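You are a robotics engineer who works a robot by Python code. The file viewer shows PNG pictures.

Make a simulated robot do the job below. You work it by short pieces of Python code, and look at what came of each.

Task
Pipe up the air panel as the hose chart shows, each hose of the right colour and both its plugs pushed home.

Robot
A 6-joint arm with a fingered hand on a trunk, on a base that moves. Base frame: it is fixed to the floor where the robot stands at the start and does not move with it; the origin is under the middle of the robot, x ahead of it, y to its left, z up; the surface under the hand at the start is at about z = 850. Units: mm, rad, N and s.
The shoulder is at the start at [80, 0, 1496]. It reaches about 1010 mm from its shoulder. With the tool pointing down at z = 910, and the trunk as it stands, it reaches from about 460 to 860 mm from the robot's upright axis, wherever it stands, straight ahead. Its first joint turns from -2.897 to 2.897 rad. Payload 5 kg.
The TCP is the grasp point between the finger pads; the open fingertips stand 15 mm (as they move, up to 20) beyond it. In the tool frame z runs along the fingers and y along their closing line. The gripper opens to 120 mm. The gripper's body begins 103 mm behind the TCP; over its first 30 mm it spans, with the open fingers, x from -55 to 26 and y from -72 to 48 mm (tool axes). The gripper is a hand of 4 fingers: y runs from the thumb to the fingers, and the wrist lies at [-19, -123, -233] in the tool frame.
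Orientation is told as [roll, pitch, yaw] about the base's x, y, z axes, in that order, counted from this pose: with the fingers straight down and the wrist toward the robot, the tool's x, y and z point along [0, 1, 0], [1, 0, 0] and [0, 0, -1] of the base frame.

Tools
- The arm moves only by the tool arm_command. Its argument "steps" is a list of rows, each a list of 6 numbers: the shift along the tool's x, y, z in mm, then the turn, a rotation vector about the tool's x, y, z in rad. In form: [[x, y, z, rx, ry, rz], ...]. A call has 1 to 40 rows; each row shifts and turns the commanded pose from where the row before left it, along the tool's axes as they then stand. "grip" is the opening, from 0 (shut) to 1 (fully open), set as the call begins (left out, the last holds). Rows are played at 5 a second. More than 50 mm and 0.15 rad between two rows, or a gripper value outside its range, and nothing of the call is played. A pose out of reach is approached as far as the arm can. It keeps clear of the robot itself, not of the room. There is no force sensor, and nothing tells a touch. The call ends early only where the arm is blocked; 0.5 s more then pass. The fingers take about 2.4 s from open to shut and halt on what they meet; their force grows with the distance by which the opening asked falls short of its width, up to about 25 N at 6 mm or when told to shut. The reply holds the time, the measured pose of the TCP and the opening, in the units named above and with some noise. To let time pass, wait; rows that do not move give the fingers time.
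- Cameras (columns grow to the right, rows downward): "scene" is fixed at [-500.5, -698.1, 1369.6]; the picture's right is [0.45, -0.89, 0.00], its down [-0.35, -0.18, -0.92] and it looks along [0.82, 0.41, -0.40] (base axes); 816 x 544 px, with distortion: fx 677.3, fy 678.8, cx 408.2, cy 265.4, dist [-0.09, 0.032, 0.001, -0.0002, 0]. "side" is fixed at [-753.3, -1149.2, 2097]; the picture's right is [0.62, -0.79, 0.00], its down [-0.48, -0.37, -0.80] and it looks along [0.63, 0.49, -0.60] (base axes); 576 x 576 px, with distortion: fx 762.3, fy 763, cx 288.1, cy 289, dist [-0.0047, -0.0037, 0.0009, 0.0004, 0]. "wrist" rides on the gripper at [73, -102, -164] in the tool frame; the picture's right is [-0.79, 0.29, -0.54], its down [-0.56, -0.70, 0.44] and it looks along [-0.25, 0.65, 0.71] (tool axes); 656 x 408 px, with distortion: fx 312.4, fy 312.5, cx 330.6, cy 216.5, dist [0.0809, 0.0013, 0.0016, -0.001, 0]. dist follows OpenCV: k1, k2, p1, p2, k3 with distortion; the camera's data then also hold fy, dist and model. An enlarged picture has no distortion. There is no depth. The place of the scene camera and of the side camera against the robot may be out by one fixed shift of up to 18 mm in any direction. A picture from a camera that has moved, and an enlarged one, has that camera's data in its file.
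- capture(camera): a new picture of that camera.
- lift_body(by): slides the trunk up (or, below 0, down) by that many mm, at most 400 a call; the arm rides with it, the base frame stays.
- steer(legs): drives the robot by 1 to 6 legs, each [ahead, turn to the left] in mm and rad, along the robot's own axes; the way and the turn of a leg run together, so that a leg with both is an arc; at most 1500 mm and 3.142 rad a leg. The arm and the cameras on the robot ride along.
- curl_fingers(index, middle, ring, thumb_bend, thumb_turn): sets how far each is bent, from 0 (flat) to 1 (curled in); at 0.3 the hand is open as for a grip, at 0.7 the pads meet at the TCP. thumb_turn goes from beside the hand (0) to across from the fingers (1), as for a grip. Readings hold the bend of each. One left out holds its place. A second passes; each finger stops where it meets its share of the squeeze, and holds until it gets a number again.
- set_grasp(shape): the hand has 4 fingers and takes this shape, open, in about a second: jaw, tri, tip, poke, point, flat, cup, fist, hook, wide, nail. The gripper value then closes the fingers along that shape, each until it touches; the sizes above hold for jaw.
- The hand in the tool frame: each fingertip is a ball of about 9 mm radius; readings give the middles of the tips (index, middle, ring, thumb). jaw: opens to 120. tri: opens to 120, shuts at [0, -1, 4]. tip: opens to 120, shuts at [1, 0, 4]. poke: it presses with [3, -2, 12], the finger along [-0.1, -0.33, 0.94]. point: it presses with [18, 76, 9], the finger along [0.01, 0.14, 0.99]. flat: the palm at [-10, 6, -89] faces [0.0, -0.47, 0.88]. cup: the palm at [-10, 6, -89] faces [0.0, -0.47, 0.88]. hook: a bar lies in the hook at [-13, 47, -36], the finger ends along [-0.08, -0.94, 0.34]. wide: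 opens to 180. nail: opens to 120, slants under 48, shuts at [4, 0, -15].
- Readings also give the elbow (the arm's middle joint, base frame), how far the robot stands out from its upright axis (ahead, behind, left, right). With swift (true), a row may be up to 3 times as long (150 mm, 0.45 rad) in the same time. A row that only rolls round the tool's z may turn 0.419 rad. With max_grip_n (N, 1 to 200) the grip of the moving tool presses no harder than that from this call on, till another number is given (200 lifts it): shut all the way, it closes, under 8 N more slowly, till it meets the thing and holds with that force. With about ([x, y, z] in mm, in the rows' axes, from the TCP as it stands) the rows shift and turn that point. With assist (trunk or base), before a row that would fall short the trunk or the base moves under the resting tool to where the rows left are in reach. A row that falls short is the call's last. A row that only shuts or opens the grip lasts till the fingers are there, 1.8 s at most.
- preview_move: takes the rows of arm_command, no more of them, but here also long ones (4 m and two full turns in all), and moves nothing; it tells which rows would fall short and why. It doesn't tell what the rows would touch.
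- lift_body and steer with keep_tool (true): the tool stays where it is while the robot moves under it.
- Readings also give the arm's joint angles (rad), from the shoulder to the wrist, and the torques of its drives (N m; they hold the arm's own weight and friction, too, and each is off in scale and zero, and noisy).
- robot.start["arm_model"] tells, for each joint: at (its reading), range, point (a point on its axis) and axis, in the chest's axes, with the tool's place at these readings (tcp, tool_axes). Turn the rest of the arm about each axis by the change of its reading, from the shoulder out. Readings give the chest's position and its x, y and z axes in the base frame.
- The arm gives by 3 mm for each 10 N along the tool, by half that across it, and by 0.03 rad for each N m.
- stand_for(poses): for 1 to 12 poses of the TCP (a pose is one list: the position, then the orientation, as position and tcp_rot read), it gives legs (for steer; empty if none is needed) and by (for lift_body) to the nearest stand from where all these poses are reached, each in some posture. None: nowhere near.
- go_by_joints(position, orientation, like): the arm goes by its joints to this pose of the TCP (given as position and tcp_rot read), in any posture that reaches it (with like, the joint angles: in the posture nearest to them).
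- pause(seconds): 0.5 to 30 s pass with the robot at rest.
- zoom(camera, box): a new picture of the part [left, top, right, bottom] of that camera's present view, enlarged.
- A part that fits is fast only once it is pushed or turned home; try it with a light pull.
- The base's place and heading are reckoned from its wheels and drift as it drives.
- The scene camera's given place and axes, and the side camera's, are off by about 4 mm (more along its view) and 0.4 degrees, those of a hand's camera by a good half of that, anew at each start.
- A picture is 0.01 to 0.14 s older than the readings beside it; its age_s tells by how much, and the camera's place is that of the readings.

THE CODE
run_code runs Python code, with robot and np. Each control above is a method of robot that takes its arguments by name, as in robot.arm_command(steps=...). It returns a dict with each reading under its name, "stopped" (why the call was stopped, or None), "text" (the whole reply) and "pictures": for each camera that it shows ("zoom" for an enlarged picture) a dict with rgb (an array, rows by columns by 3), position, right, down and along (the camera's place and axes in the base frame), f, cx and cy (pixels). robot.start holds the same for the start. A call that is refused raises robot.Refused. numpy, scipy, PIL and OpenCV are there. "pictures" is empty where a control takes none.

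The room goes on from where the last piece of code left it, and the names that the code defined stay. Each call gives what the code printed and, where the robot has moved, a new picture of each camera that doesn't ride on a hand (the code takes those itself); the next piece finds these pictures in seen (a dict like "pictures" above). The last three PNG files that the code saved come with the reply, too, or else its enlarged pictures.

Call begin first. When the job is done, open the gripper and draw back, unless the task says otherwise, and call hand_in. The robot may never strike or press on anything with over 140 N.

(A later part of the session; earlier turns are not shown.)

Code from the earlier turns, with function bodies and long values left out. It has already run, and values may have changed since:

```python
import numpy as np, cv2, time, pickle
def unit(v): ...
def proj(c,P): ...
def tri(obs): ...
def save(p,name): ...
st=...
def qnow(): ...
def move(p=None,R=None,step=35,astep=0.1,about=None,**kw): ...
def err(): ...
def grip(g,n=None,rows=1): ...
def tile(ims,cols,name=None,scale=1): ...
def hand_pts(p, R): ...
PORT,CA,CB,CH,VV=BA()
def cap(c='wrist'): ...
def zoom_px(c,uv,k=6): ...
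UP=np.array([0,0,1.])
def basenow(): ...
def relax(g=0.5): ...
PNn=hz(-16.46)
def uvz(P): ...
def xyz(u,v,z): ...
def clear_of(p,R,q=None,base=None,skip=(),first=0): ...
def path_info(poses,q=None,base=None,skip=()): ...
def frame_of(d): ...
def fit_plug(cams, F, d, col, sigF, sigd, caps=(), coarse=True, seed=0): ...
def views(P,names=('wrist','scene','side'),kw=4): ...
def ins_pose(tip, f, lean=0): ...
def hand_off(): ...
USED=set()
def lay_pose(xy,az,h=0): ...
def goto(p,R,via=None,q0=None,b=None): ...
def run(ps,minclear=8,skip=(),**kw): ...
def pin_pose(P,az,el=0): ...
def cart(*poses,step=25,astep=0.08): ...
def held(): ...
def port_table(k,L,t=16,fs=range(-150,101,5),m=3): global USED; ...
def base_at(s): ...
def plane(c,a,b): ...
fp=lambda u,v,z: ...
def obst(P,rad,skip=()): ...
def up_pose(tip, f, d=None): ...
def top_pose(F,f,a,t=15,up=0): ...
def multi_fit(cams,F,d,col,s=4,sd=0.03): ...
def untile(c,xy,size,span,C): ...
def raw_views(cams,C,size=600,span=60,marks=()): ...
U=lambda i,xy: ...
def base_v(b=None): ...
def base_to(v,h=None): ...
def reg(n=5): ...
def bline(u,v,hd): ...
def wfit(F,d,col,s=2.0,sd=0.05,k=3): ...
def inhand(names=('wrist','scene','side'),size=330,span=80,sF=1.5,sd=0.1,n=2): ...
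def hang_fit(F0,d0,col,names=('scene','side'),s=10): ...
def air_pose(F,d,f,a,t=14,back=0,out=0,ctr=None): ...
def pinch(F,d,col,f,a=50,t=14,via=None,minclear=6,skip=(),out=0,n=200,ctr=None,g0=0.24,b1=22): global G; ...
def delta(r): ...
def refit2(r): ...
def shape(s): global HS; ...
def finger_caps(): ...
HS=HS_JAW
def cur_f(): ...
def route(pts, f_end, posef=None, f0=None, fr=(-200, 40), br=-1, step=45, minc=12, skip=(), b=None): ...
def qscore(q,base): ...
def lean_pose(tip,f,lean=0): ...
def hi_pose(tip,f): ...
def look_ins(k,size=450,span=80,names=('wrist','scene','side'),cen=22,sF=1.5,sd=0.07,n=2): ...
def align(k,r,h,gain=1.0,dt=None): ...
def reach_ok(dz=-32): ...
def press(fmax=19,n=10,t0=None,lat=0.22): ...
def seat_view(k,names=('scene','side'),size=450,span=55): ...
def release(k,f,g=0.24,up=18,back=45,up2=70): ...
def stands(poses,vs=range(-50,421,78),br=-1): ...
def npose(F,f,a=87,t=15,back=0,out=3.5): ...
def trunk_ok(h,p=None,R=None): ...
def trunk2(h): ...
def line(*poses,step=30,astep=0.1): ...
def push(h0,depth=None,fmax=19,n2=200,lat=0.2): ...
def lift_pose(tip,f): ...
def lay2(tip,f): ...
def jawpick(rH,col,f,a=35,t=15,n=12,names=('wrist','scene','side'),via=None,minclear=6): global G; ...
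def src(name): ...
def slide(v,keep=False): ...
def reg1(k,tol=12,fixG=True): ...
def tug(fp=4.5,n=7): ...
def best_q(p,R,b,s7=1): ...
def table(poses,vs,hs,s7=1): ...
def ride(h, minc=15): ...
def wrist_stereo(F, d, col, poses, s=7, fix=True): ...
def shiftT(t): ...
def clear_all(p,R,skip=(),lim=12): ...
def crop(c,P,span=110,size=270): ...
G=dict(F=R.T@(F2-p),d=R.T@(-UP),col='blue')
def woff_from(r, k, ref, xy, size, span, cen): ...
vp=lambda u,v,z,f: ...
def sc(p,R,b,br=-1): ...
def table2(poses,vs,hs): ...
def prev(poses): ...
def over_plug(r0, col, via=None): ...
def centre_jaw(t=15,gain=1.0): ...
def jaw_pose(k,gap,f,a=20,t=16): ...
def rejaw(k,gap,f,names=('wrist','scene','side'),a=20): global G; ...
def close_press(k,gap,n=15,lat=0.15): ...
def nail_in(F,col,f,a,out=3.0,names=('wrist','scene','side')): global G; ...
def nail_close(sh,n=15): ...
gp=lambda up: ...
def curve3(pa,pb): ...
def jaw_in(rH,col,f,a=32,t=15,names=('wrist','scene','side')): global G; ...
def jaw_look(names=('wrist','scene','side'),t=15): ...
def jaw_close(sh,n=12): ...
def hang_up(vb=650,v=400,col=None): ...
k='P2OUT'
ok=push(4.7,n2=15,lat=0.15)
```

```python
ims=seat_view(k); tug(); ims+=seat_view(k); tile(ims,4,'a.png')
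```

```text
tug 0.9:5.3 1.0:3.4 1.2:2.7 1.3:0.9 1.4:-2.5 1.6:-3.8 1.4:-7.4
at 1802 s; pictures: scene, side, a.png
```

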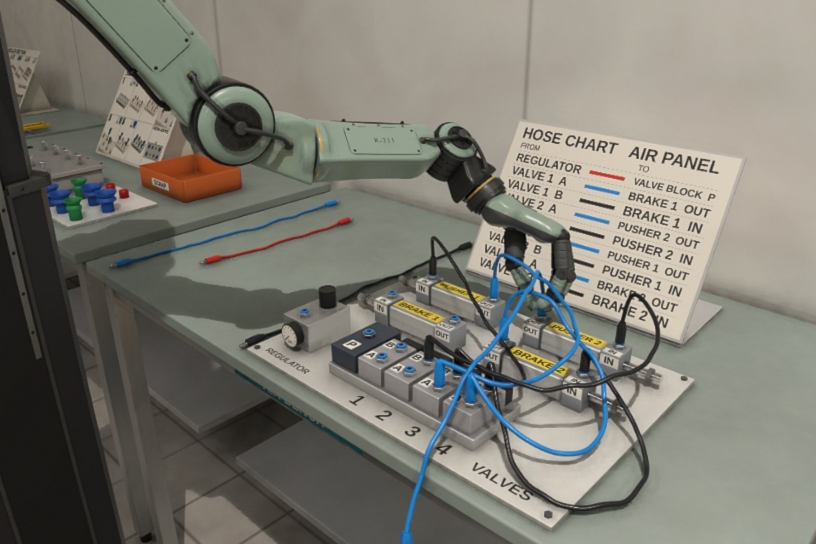

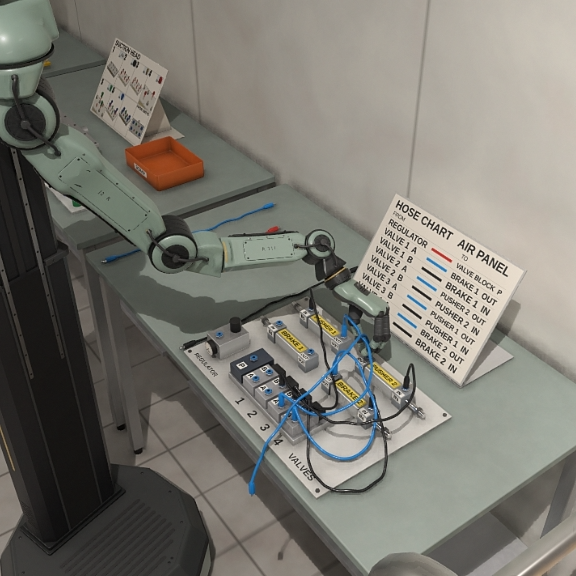

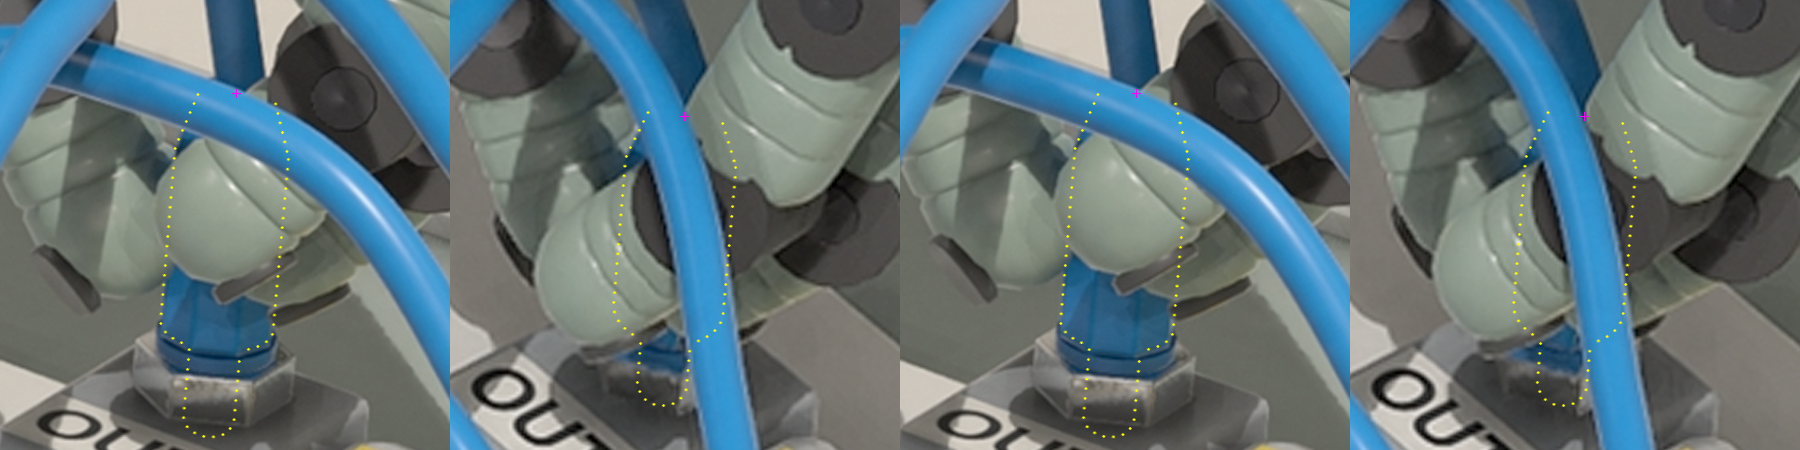

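```python
release(k,-160,back=35,up2=70); print(st.p, err()); ims=seat_view(k); tile(ims,2,'a.png')
for n in ['hang_fit','nail_in','nail_close','npose','ride','slide','goto','wrist_stereo','multi_fit','wfit','woff_from','ins_pose']:
    print(src(n)[1])
```

```text
[ 455.12 -456.3  1037.61] [-1.09 -0.25 -0.21  3.58  0.86 -0.11]
Traceback (most recent call last):
  File "code307", line 3, in <module>
    print(src(n)[1])
          ~~~~~~^^^
TypeError: 'NoneType' object is not subscriptable
at 1808 s; pictures: scene, side, a.png
```

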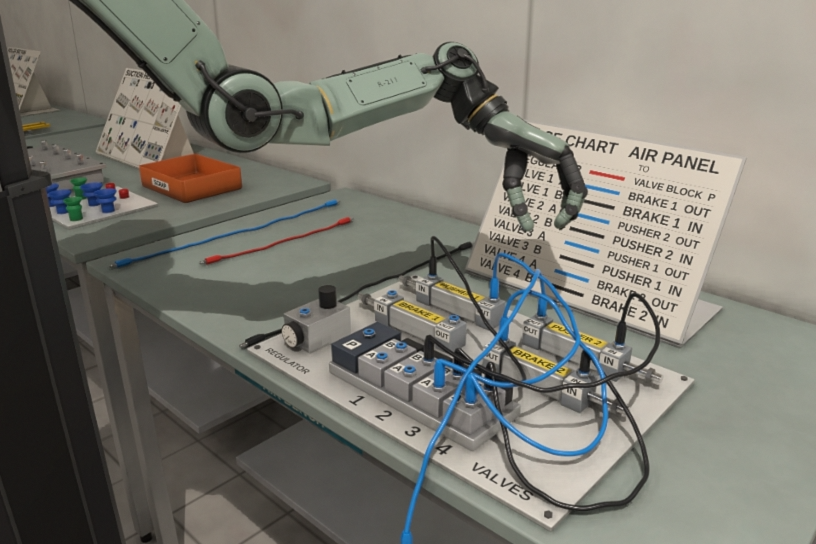

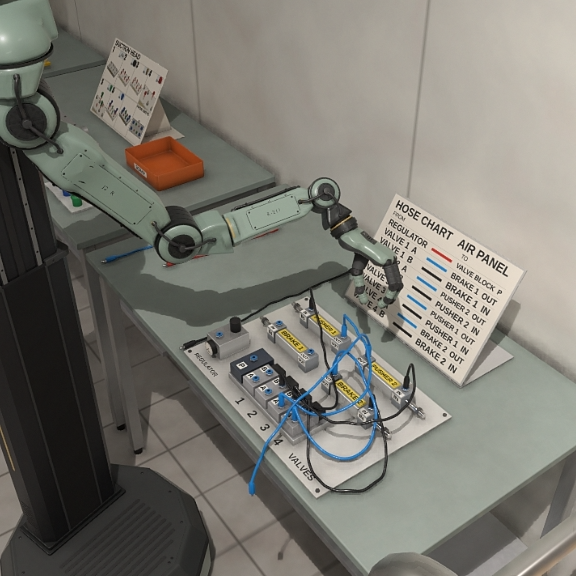

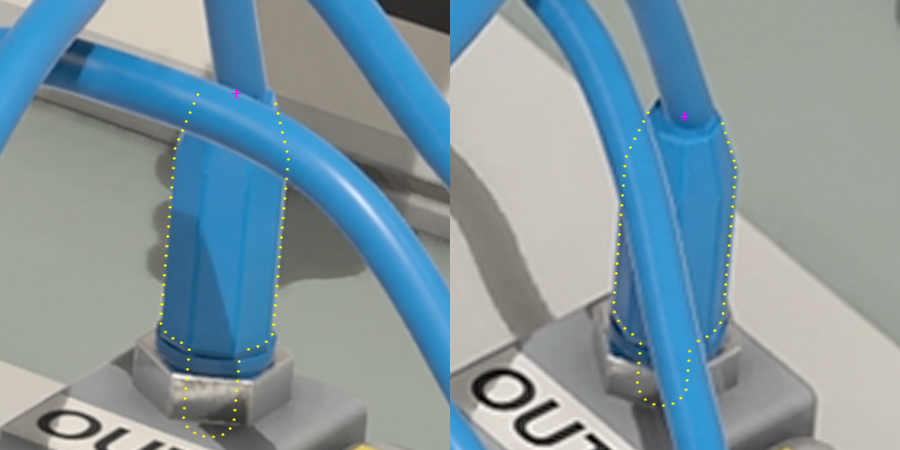

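```python
import inspect
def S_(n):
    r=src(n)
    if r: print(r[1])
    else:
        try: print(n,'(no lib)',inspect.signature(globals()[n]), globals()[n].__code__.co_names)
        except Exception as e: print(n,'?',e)
for n in ['hang_fit','nail_in','nail_close','npose','ride','slide','goto','wrist_stereo','multi_fit','wfit','woff_from','ins_pose','run','route','views','show_fit','tri','sc','table','table2','clear_all','reg','reg1','shiftT']:
    S_(n)
```

```text
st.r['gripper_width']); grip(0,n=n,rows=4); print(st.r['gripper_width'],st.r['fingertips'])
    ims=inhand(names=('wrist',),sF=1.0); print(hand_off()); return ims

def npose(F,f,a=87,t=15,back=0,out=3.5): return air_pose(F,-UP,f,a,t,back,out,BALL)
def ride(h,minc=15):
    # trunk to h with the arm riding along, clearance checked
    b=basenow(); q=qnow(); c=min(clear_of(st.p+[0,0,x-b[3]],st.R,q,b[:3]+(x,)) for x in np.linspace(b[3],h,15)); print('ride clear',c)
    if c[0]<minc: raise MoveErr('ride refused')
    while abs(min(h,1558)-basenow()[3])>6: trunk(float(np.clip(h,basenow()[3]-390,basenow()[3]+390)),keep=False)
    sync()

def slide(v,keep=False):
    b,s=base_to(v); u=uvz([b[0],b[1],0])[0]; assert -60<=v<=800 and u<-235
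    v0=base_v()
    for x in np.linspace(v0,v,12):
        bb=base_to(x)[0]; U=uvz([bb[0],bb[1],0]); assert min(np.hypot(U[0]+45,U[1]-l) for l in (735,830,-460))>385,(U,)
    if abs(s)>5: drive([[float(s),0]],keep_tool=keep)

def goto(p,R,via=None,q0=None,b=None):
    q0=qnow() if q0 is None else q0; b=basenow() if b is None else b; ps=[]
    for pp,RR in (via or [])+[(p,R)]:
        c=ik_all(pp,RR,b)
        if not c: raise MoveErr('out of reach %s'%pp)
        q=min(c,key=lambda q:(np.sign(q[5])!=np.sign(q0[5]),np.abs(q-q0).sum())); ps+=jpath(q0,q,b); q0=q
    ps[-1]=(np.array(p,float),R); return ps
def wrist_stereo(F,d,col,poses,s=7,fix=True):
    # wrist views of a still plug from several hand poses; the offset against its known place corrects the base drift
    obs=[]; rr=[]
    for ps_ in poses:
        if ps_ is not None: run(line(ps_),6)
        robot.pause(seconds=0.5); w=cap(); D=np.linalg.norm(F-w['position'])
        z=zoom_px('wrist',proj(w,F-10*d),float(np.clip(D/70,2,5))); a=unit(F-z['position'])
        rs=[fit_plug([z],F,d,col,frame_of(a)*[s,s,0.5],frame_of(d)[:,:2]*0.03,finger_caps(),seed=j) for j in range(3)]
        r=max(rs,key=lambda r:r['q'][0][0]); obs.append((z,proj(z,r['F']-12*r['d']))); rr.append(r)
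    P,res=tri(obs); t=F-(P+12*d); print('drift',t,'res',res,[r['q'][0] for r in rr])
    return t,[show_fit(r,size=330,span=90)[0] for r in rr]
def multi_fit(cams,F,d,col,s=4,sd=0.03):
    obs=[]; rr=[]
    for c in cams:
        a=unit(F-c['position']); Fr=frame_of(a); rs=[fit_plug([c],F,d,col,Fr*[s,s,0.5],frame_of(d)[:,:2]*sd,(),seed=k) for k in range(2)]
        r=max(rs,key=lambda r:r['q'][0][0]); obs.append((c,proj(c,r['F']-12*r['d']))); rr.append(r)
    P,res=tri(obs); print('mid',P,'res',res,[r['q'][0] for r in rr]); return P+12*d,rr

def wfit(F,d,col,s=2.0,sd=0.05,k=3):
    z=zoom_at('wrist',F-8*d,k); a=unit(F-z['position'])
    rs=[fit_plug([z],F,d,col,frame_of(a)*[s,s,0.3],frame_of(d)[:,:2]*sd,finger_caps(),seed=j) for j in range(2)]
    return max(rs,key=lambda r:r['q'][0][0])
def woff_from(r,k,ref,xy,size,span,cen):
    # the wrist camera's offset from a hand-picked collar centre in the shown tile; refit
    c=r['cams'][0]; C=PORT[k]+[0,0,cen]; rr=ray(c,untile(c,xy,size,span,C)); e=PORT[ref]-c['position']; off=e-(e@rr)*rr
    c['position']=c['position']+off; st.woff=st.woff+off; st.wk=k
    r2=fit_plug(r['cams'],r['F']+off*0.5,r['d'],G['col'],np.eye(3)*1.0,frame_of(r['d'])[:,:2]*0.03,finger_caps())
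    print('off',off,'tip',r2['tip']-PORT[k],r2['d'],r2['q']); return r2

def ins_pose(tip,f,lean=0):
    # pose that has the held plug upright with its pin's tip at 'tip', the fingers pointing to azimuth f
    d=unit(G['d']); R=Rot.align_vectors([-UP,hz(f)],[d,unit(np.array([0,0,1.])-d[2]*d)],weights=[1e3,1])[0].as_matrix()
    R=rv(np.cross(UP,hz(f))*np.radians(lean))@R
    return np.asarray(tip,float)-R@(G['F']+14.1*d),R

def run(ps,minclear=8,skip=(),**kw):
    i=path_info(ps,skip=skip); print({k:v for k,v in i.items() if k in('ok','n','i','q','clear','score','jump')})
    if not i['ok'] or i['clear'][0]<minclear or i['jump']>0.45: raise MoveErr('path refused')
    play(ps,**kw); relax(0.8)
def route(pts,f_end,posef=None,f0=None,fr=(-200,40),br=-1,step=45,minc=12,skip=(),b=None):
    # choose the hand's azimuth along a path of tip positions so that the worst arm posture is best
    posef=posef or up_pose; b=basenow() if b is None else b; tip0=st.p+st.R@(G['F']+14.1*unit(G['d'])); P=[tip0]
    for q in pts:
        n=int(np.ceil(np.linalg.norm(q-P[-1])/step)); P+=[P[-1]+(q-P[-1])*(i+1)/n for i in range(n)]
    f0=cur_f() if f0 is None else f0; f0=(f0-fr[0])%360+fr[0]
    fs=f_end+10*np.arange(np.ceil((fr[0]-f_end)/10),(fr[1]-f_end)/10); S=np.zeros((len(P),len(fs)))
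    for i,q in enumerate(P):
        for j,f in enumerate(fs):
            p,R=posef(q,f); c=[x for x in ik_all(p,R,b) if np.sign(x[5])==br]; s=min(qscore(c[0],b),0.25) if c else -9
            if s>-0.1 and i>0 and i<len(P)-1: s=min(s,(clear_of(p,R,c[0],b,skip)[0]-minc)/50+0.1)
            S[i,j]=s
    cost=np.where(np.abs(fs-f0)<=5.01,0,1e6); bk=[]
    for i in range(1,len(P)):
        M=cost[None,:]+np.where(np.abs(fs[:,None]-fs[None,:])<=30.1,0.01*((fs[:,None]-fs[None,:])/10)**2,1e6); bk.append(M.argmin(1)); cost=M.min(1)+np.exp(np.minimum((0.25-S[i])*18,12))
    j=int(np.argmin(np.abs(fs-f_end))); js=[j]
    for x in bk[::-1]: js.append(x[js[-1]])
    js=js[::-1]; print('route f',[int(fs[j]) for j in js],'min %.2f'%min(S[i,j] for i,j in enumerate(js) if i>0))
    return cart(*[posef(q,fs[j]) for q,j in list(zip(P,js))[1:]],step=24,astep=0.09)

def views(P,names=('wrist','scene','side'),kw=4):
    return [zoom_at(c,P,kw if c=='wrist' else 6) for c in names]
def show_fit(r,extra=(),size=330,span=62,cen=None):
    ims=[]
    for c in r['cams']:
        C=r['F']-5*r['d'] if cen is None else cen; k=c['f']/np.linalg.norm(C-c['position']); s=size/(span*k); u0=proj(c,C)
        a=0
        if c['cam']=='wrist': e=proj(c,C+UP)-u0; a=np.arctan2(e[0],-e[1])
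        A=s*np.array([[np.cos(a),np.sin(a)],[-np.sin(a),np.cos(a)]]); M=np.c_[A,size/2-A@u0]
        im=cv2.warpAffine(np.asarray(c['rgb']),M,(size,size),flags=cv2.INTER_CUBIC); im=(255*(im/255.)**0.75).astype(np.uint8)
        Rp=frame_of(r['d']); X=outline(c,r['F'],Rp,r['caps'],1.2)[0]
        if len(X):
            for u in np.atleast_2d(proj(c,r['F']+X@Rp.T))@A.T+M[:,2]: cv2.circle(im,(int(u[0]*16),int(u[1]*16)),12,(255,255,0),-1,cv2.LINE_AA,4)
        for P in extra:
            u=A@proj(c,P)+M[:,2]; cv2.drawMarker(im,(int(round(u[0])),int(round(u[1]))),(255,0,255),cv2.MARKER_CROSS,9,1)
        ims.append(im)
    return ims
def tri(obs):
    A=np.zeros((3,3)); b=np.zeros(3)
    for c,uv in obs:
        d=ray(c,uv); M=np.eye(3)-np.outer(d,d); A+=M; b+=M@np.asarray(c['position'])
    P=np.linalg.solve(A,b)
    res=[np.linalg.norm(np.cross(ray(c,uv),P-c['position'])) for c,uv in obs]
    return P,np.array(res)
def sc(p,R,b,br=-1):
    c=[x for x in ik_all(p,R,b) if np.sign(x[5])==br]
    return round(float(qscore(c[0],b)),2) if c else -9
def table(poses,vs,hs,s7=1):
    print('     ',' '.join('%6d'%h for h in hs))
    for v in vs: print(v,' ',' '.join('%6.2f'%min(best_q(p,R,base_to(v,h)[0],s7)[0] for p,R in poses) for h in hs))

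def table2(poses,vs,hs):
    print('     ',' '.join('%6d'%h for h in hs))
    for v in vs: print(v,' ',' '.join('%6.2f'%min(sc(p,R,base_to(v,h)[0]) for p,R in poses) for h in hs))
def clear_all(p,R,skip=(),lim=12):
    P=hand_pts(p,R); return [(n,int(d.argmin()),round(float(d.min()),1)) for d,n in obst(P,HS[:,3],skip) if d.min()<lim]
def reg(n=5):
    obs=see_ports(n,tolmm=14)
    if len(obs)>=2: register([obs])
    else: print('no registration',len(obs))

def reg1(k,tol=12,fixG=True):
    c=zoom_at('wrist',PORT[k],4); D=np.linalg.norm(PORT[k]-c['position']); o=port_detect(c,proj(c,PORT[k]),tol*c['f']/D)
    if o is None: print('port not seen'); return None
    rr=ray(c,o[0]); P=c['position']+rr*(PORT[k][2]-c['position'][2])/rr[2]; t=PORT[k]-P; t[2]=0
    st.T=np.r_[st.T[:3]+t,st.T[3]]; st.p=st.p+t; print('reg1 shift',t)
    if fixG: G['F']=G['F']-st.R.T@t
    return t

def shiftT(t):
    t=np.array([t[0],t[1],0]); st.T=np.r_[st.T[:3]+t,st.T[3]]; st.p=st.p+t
at 1808 s; pictures: none, as the robot has not moved
```

```python
for n in ['hang_fit','nail_in','nail_close','air_pose']:
    S_(n)
print(base_v(), basenow(), uvz(st.p))
zs=zoom_px('scene',(406,520),5); zd=zoom_px('side',(252,485),6); tile([zs,zd],2,'a.png')
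```

```text
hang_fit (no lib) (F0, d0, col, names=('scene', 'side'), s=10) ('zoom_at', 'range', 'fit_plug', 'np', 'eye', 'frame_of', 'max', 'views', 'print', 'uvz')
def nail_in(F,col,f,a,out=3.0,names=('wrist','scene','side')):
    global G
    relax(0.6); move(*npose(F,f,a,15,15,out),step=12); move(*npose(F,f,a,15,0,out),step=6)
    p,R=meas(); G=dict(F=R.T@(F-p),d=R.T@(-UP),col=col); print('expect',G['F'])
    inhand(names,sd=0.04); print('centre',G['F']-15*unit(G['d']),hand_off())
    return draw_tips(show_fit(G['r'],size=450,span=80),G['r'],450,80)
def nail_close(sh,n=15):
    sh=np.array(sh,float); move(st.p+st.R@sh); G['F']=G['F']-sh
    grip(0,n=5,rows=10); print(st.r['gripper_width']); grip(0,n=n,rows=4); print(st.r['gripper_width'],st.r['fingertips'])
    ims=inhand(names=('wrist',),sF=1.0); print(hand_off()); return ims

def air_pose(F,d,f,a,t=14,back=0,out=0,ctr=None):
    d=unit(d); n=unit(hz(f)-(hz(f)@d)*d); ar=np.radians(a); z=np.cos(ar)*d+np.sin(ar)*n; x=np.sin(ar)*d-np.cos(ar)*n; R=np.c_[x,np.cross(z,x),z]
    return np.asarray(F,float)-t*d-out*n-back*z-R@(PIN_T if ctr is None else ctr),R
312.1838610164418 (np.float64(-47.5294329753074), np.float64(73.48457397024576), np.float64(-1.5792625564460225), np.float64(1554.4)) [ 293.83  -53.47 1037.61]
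at 1808 s; pictures: a.png
```

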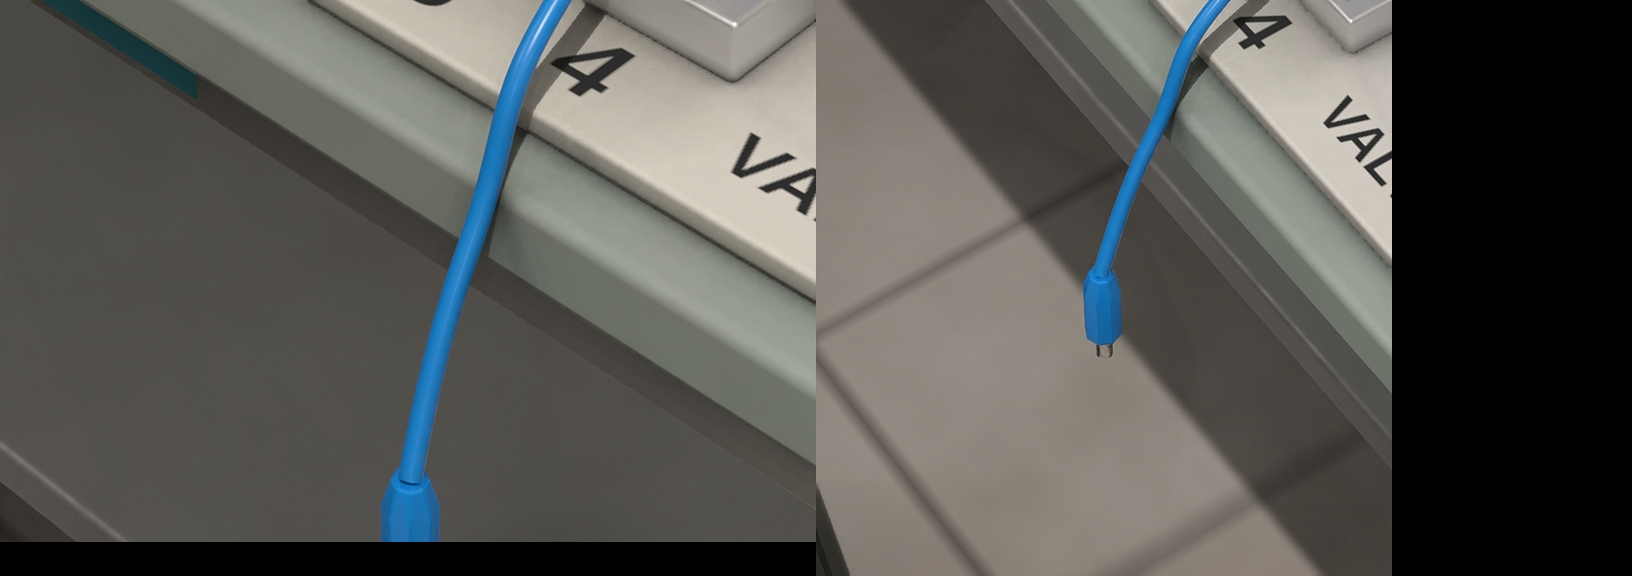

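```python
Pt,res=tri([(zs,(411,486)),(zd,(287,273))]); print(Pt,uvz(Pt),res)
F=Pt-[0,0,31]
r_=fit_plug([zd],F,-UP,'blue',frame_of(unit(F-zd['position']))*[3,3,0.3],frame_of(-UP)[:,:2]*0.03,()); print(G['col'],r_['F'],r_['d'],r_['q'],uvz(r_['F']))
for fN in (-46,-58,-70):
    print(fN); table2([npose(F,fN,85,15,90),npose(F,fN,85,15,0)],[420,470,520,570],[1020,1080,1140,1200])
```

```text
[  35.85 -434.57  786.47] [-114.41 -151.42  786.47] [0.49 0.49]
blue [  35.08 -433.81  755.51] [-0.   -0.01 -1.  ] [(117, 121)] [-115.37 -150.92  755.51]
-46
        1020   1080   1140   1200
420     0.09   0.07   0.06  -0.04
470     0.13   0.11   0.07  -0.11
520     0.15   0.14  -0.02  -0.12
570     0.18   0.02  -0.16  -0.14
-58
        1020   1080   1140   1200
420     0.27   0.26   0.20   0.03
470     0.31   0.31   0.15  -0.02
520     0.35   0.25   0.09  -0.09
570     0.31   0.16  -0.00  -0.14
-70
        1020   1080   1140   1200
420     0.23   0.34   0.26   0.08
470     0.36   0.40   0.23   0.05
520     0.51   0.36   0.19   0.01
570     0.44   0.29   0.12  -0.07
at 1808 s; pictures: none, as the robot has not moved
```

```python
F=r_['F'].copy(); fN=-60; aN=85; H=1060; col='blue'
shape('nail'); grip(0.22)
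move(st.p+[0,0,60]-60*PNn,step=30)
slide(490); print(base_v(),uvz(st.p))
dz=basenow()[3]-H
ps=goto(*npose(F+[0,0,dz]-15*PNn,fN,aN,15,90)); print(path_info(ps)['clear'], [uvz(p).round() for p,R in ps[::4]])
```

```text
[-48.1, 258.6, -1.661] None 
491.56283660928943 [ 182.82  123.05 1098.4 ]
(120.1, '2B', 0, 11) [array([ 167.,  111., 1088.]), array([ 115.,   66., 1062.]), array([  68.,   28., 1054.]), array([  24.,   -8., 1063.]), array([ -16.,  -41., 1087.]), array([ -55.,  -67., 1125.]), array([ -94.,  -86., 1170.]), array([-139.,  -97., 1223.]), array([-185.,  -97., 1274.])]
at 1814 s; pictures: scene, side
```

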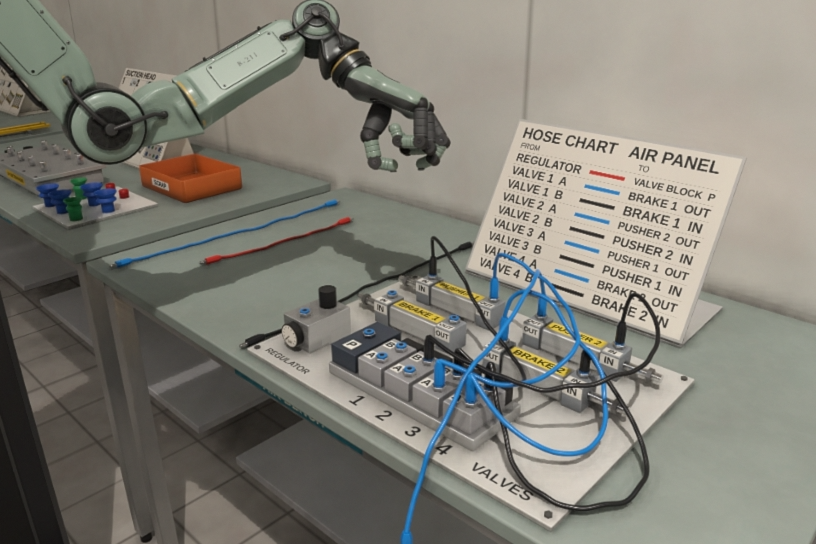

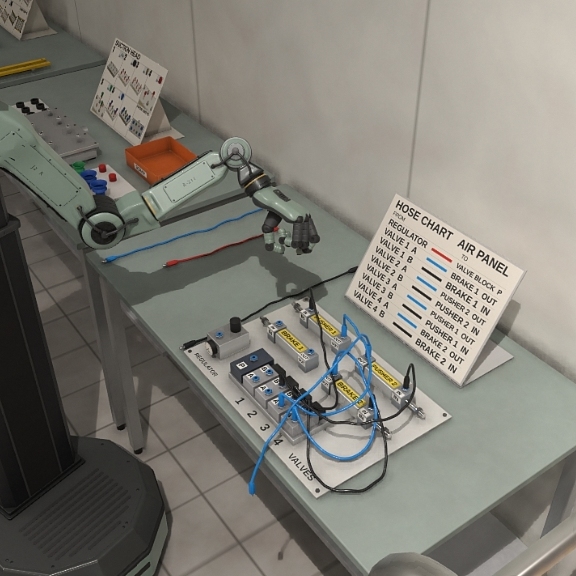

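```python
try: reg(5)
except Exception as e: print(e)
run(goto(*npose(F+[0,0,dz]-15*PNn,fN,aN,15,90))); ride(H); relax(0.6)
p,R=npose(F-15*PNn,fN,aN,15,90); print(st.p-p); run(line((p,R)),6)
print(clear_of(*npose(F,fN,aN,15,0),qnow(),basenow()))
w=cap(); save(w,'a.png'); print(proj(w,F))
```

```text
reg [ 398.68 -255.57 1098.4 ] [ 0.12 -0.06 -0.02  2.96  1.18 -0.13] 0.01
T [24.17  7.92  0.  ] 81.0
{'ok': True, 'n': 33, 'q': array([ 0.43,  0.25,  0.  ,  1.87,  1.54, -1.65, -2.54]), 'jump': 0.1, 'clear': (120.7, '2B', 0, 11), 'score': 0.33}
ride clear (79.3, 'table', 2)
[-1.34  0.16  0.62]
{'ok': True, 'n': 1, 'q': array([ 0.44,  0.25,  0.  ,  1.87,  1.54, -1.65, -2.54]), 'jump': 0.01, 'clear': (79.5, 'table', 2, 0), 'score': 0.33}
(-0.5, 'table', 2)
[255.67 295.21]
at 1829 s; pictures: scene, side, a.png
```

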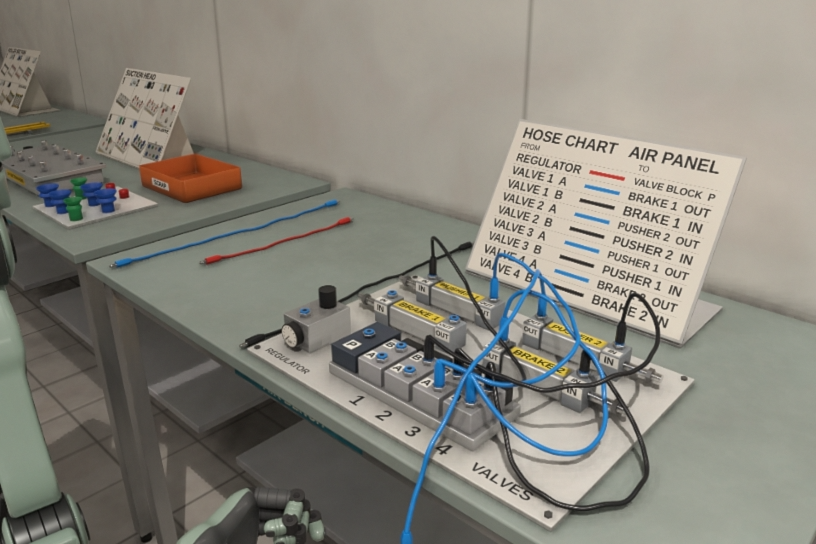

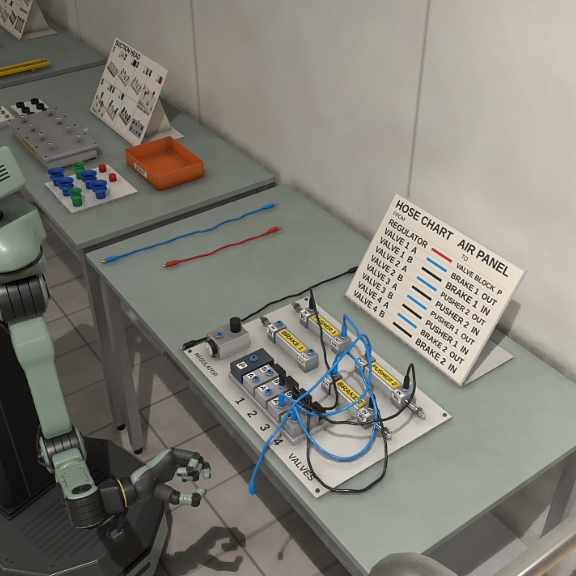

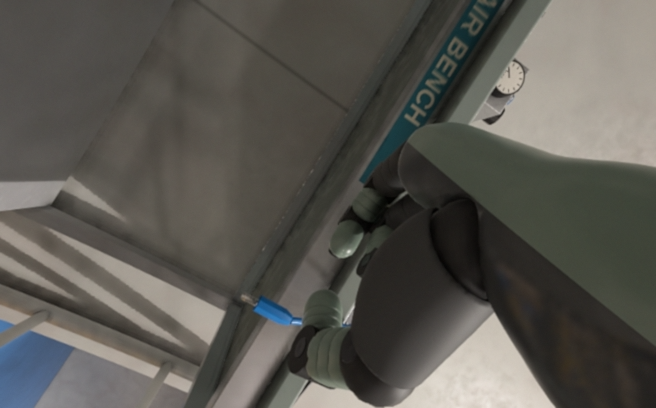

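```python
S_('obst'); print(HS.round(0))
for f in (-60,-54,-48,-42,-36):
    p,R=npose(F,f,aN,15,0,3); P=hand_pts(p,R); U=np.array([uvz(x) for x in P]); i=np.argsort(-(U[:,0]+HS[:,3]))[:3]
    print(f,[(int(j),U[j].round().tolist(),HS[j,3]) for j in i],[sc(p,R,base_to(v,h)[0]) for v,h in ((base_v(),H),(base_v(),1020),(540,1020))])
```

```text
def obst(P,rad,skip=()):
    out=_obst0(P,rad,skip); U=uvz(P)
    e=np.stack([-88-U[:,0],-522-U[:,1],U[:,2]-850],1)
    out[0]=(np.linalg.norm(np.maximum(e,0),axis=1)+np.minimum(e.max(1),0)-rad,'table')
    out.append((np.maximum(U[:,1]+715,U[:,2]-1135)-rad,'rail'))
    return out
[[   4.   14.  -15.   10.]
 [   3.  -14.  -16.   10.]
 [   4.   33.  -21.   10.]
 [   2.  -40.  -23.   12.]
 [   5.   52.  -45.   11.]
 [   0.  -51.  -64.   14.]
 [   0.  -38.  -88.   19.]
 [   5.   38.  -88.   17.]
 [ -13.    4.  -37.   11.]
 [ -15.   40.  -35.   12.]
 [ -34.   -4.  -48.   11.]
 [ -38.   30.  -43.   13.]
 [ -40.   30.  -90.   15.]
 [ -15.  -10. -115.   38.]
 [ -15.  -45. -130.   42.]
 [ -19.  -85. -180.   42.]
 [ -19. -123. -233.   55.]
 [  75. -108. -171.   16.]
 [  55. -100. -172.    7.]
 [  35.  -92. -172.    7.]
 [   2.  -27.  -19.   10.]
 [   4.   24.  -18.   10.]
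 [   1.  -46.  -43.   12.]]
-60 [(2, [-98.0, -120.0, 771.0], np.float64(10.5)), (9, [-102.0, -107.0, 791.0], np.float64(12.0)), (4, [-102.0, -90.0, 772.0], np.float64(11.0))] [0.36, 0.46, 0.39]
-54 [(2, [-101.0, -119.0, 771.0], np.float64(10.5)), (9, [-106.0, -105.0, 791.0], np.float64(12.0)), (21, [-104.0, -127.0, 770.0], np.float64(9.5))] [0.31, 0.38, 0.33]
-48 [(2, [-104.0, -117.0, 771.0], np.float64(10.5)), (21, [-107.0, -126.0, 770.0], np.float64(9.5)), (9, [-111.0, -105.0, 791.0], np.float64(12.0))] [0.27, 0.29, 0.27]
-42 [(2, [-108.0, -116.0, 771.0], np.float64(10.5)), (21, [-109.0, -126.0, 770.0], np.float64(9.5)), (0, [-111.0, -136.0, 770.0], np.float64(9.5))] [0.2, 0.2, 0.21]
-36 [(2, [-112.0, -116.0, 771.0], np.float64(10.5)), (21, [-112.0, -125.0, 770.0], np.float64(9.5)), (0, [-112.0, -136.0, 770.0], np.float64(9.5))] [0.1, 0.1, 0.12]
at 1829 s; pictures: none, as the robot has not moved
```

```python
fN=-50
run(line(npose(F-15*PNn,fN,aN,15,70)),6)
t,ims=wrist_stereo(F,-UP,col,[None,npose(F-45*PNn,fN+4,aN,15,40)])
cs=views(st.p,('side',)); 
tile(ims,2,'a.png')
```

```text
{'ok': True, 'n': 2, 'q': array([ 0.42,  0.4 ,  0.  ,  1.64,  1.6 , -1.78, -2.63]), 'jump': 0.12, 'clear': (78.3, 'table', 2, 1), 'score': 0.19}
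{'ok': True, 'n': 1, 'q': array([ 0.42,  0.48,  0.  ,  1.49,  1.62, -1.85, -2.69]), 'jump': 0.14, 'clear': (87.2, 'table', 2, 0), 'score': 0.12}
drift [ 3.16  2.26 -4.48] res [0.64 0.64] [(148, 170), (135, 167)]
at 1831 s; pictures: scene, side, a.png
```

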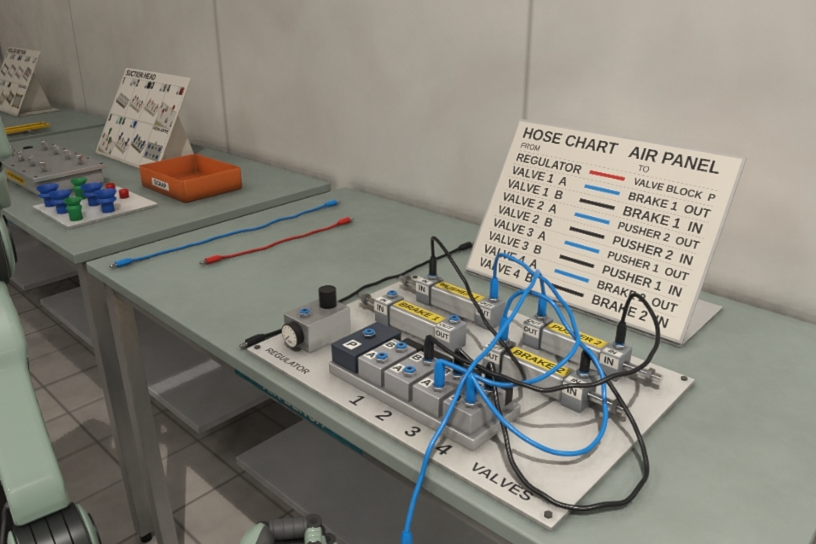

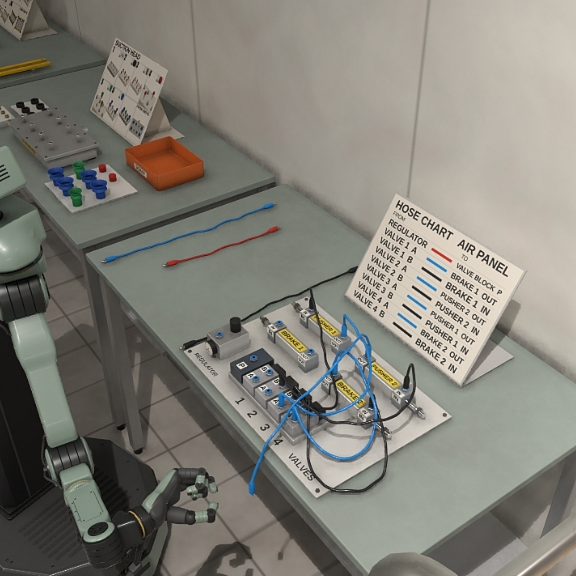

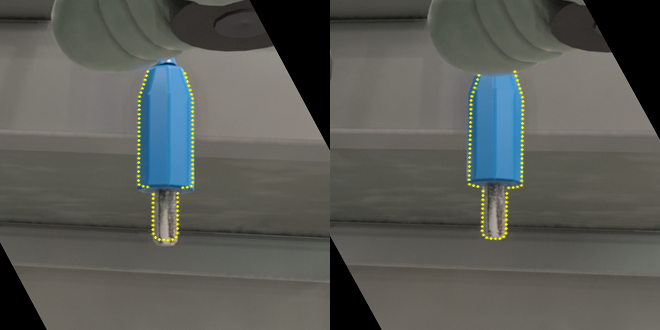

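```python
F=F-0.8*t
run(line(npose(F,fN,aN,15,45)),4)
ims=nail_in(F,col,fN,aN,names=('wrist','side')); tile(ims,2,'a.png')
```

```text
{'ok': True, 'n': 2, 'q': array([ 0.35,  0.43,  0.  ,  1.6 ,  1.57, -1.72, -2.64]), 'jump': 0.07, 'clear': (44.4, 'table', 2, 1), 'score': 0.19}
expect [ 20.1   -1.96 -12.05]
G [ 19.18  -1.75 -11.87] a 84.9 yaw -0.4 [(133, 151), (70, 73)] w 27.6
centre [  4.24  -1.64 -13.2 ] {'t': 15.8, 'out': 2.4, 'a': 84.9, 'yaw': -0.4}
at 1834 s; pictures: scene, side, a.png
```

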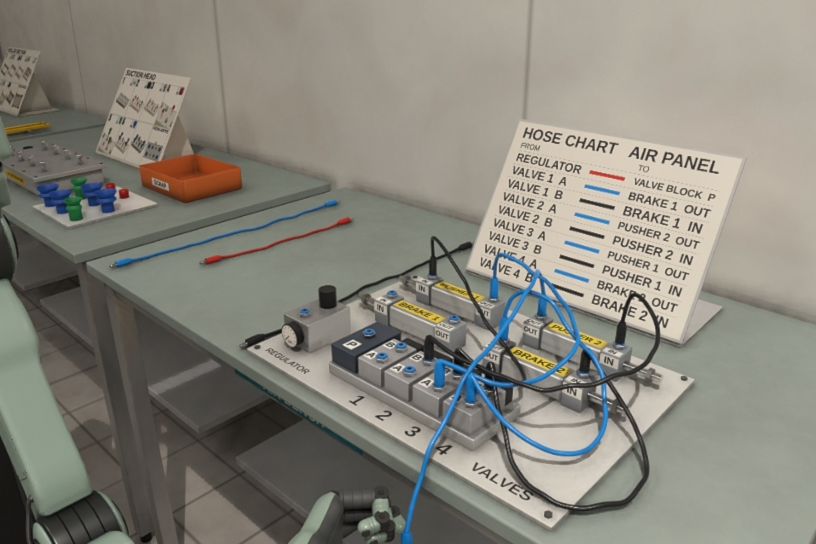

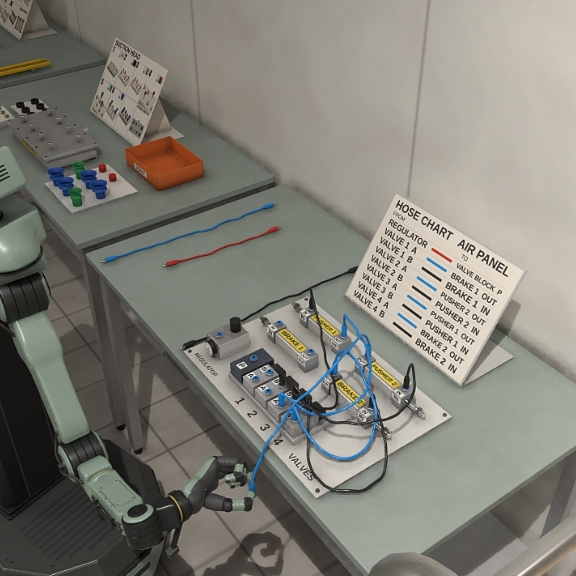

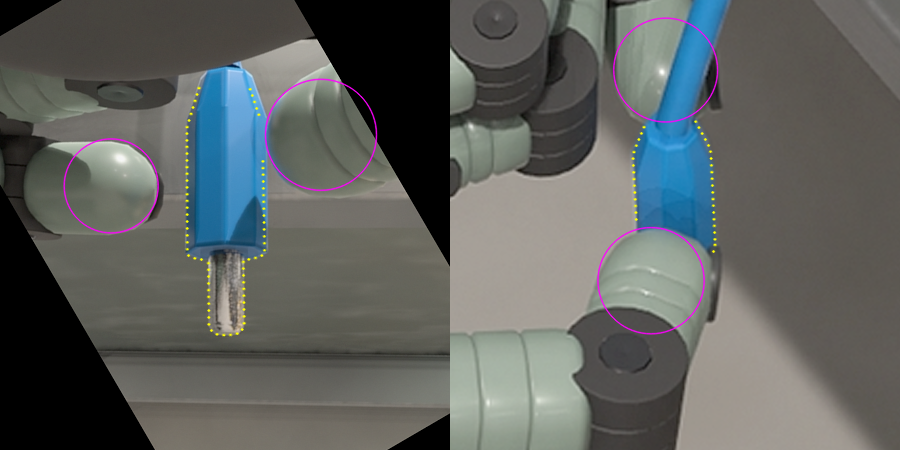

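```python
k='2A'
for f in (-80,-70,-60,-50,-40,-30):
    p,R=ins_pose(PORT[k]+[0,0,-14],f); print(f,clear_all(p,R,skip=(k,)),[sc(p,R,base_to(v,h)[0]) for v,h in ((base_v(),1150),(base_v(),1200),(base_v(),1250),(550,1200))])
print(base_v())
```

```text
-80 [('box1', 7, 11.5), ('1B', 4, 6.6), ('2B', 21, 5.0)] [0.31, 0.39, 0.48, 0.56]
-70 [('box1', 7, 11.5), ('1B', 4, 7.8), ('2B', 21, 9.5)] [0.39, 0.46, 0.51, 0.61]
-60 [('box1', 7, 11.6), ('1A', 4, 9.1)] [0.49, 0.56, 0.41, 0.49]
-50 [('1A', 4, 7.3)] [0.51, 0.48, 0.34, 0.4]
-40 [('1A', 4, 7.7), ('3A', 3, 10.4)] [0.37, 0.37, 0.28, 0.31]
-30 [('1A', 2, 7.1), ('3A', 3, 3.6)] [0.22, 0.22, 0.21, 0.22]
492.58969969755896
at 1834 s; pictures: none, as the robot has not moved
```

```python
ims=nail_close([0.5,-0.1,-0.5]); tile(ims,2,'a.png')
```

```text
7.8
6.8 [[4.8, 10.8, -15.4], [-11.0, -2.1, -68.4], [-32.5, -5.7, -77.4], [2.3, -14.7, -17.2]]
G [ 19.34  -2.84 -11.23] a 82.4 yaw -5.4 [(120, 131)] w 6.8
{'t': 16.0, 'out': 2.4, 'a': 82.4, 'yaw': -5.4}
at 1838 s; pictures: scene, side, a.png
```

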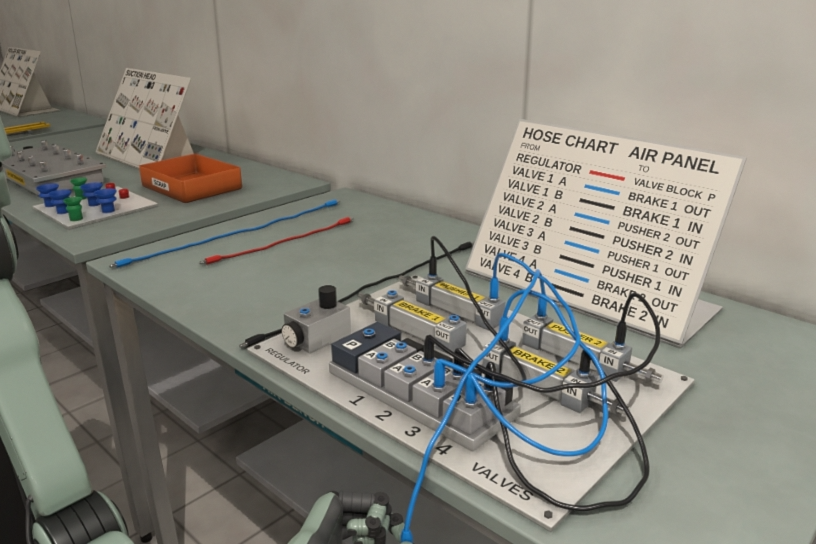

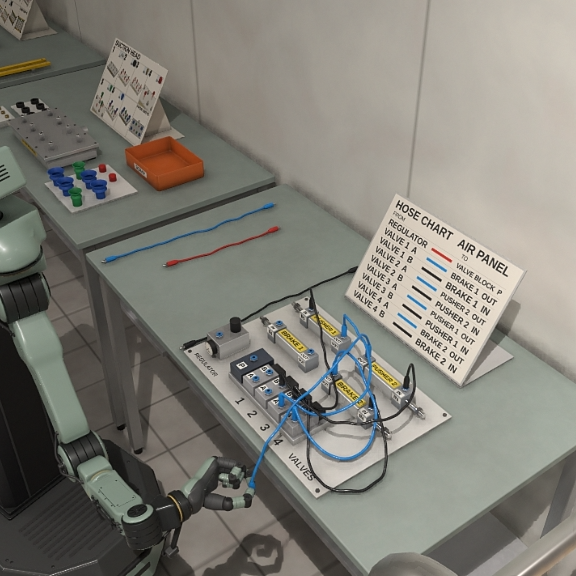

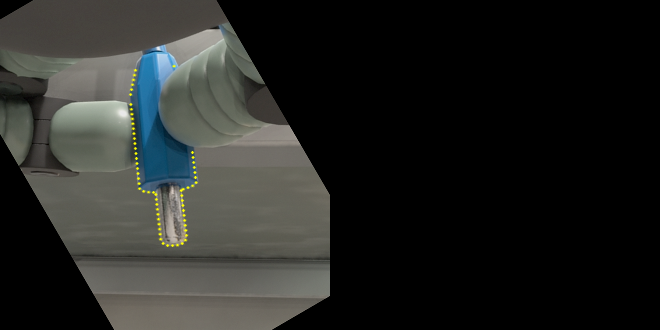

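```python
move(st.p-16*PNn+[0,0,14],step=12); ride(1345,10); print(uvz(st.p),st.r['gripper_width'])
ims=inhand(names=('wrist',),sF=1.0); print(hand_off()); tile(ims,2,'a.png')
```

```text
ride clear (23.2, 'table', 2)
[-120.83 -158.2  1073.7 ] 6.1
G [ 19.31  -3.14 -11.68] a 83.3 yaw -3.7 [(117, 130)] w 6.1
{'t': 15.9, 'out': 2.2, 'a': 83.3, 'yaw': -3.7}
at 1843 s; pictures: scene, side, a.png
```

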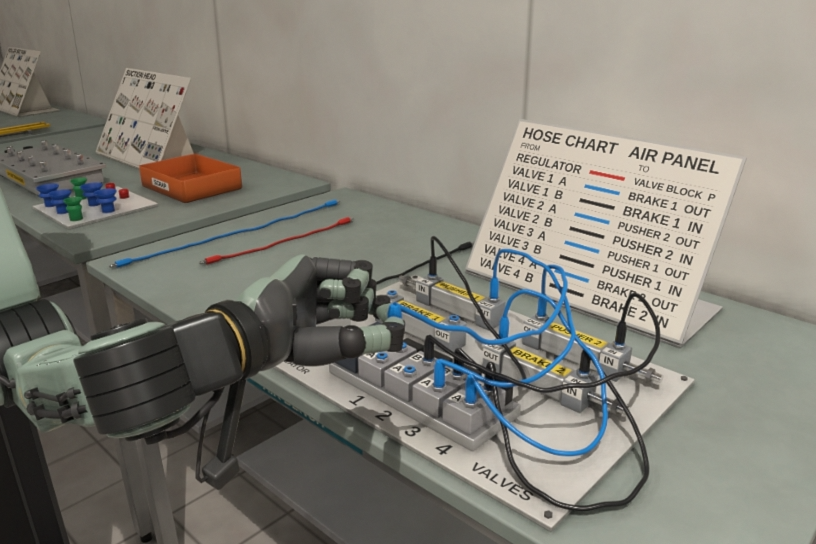

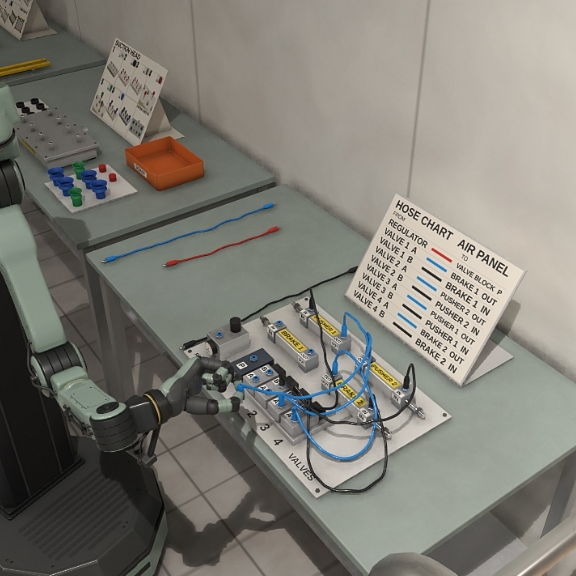

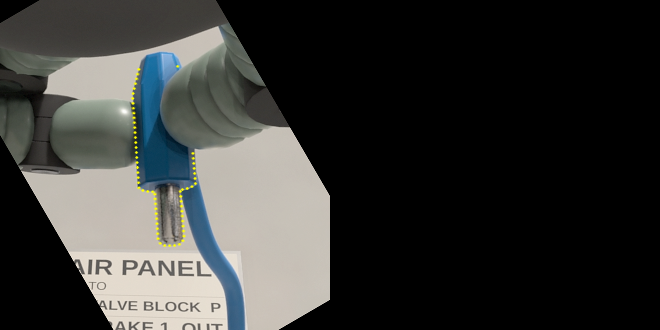

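```python
f=-60
run(cart(ins_pose(xyz(0,-160,1040),-55),ins_pose(xyz(15,-110,1015),f),ins_pose(xyz(3,-55,985),f),step=24,astep=0.09),10,skip=(k,))
trunk2(1200); run(line(ins_pose(PORT[k]+[0,0,28],f)),3,skip=(k,))
st.woff=np.zeros(3); st.wk=k
r,ims=look_ins(k); tile(ims,3,'a.png')
```

```text
{'ok': True, 'n': 12, 'q': array([-0.03,  0.17,  0.  ,  1.84,  1.33, -1.22, -2.53]), 'jump': 0.07, 'clear': (57.3, '2B', 0, 11), 'score': 0.34}
trunk 1200 (0.45, 151.2)
{'ok': True, 'n': 2, 'q': array([-0.02,  0.26,  0.  ,  2.03,  1.25, -1.3 , -2.25]), 'jump': 0.06, 'clear': (22.0, '2B', 0, 1), 'score': 0.49}
woff [0. 0. 0.] False tip-port [ 1.3  -0.3  28.52] d [-0.01  0.01 -1.  ] [(87, 118), (46, 68), (70, 89)] G [19.69 -1.48 -9.79] a 83.9 yaw -3.9 w 6.0
at 1849 s; pictures: scene, side, a.png
```

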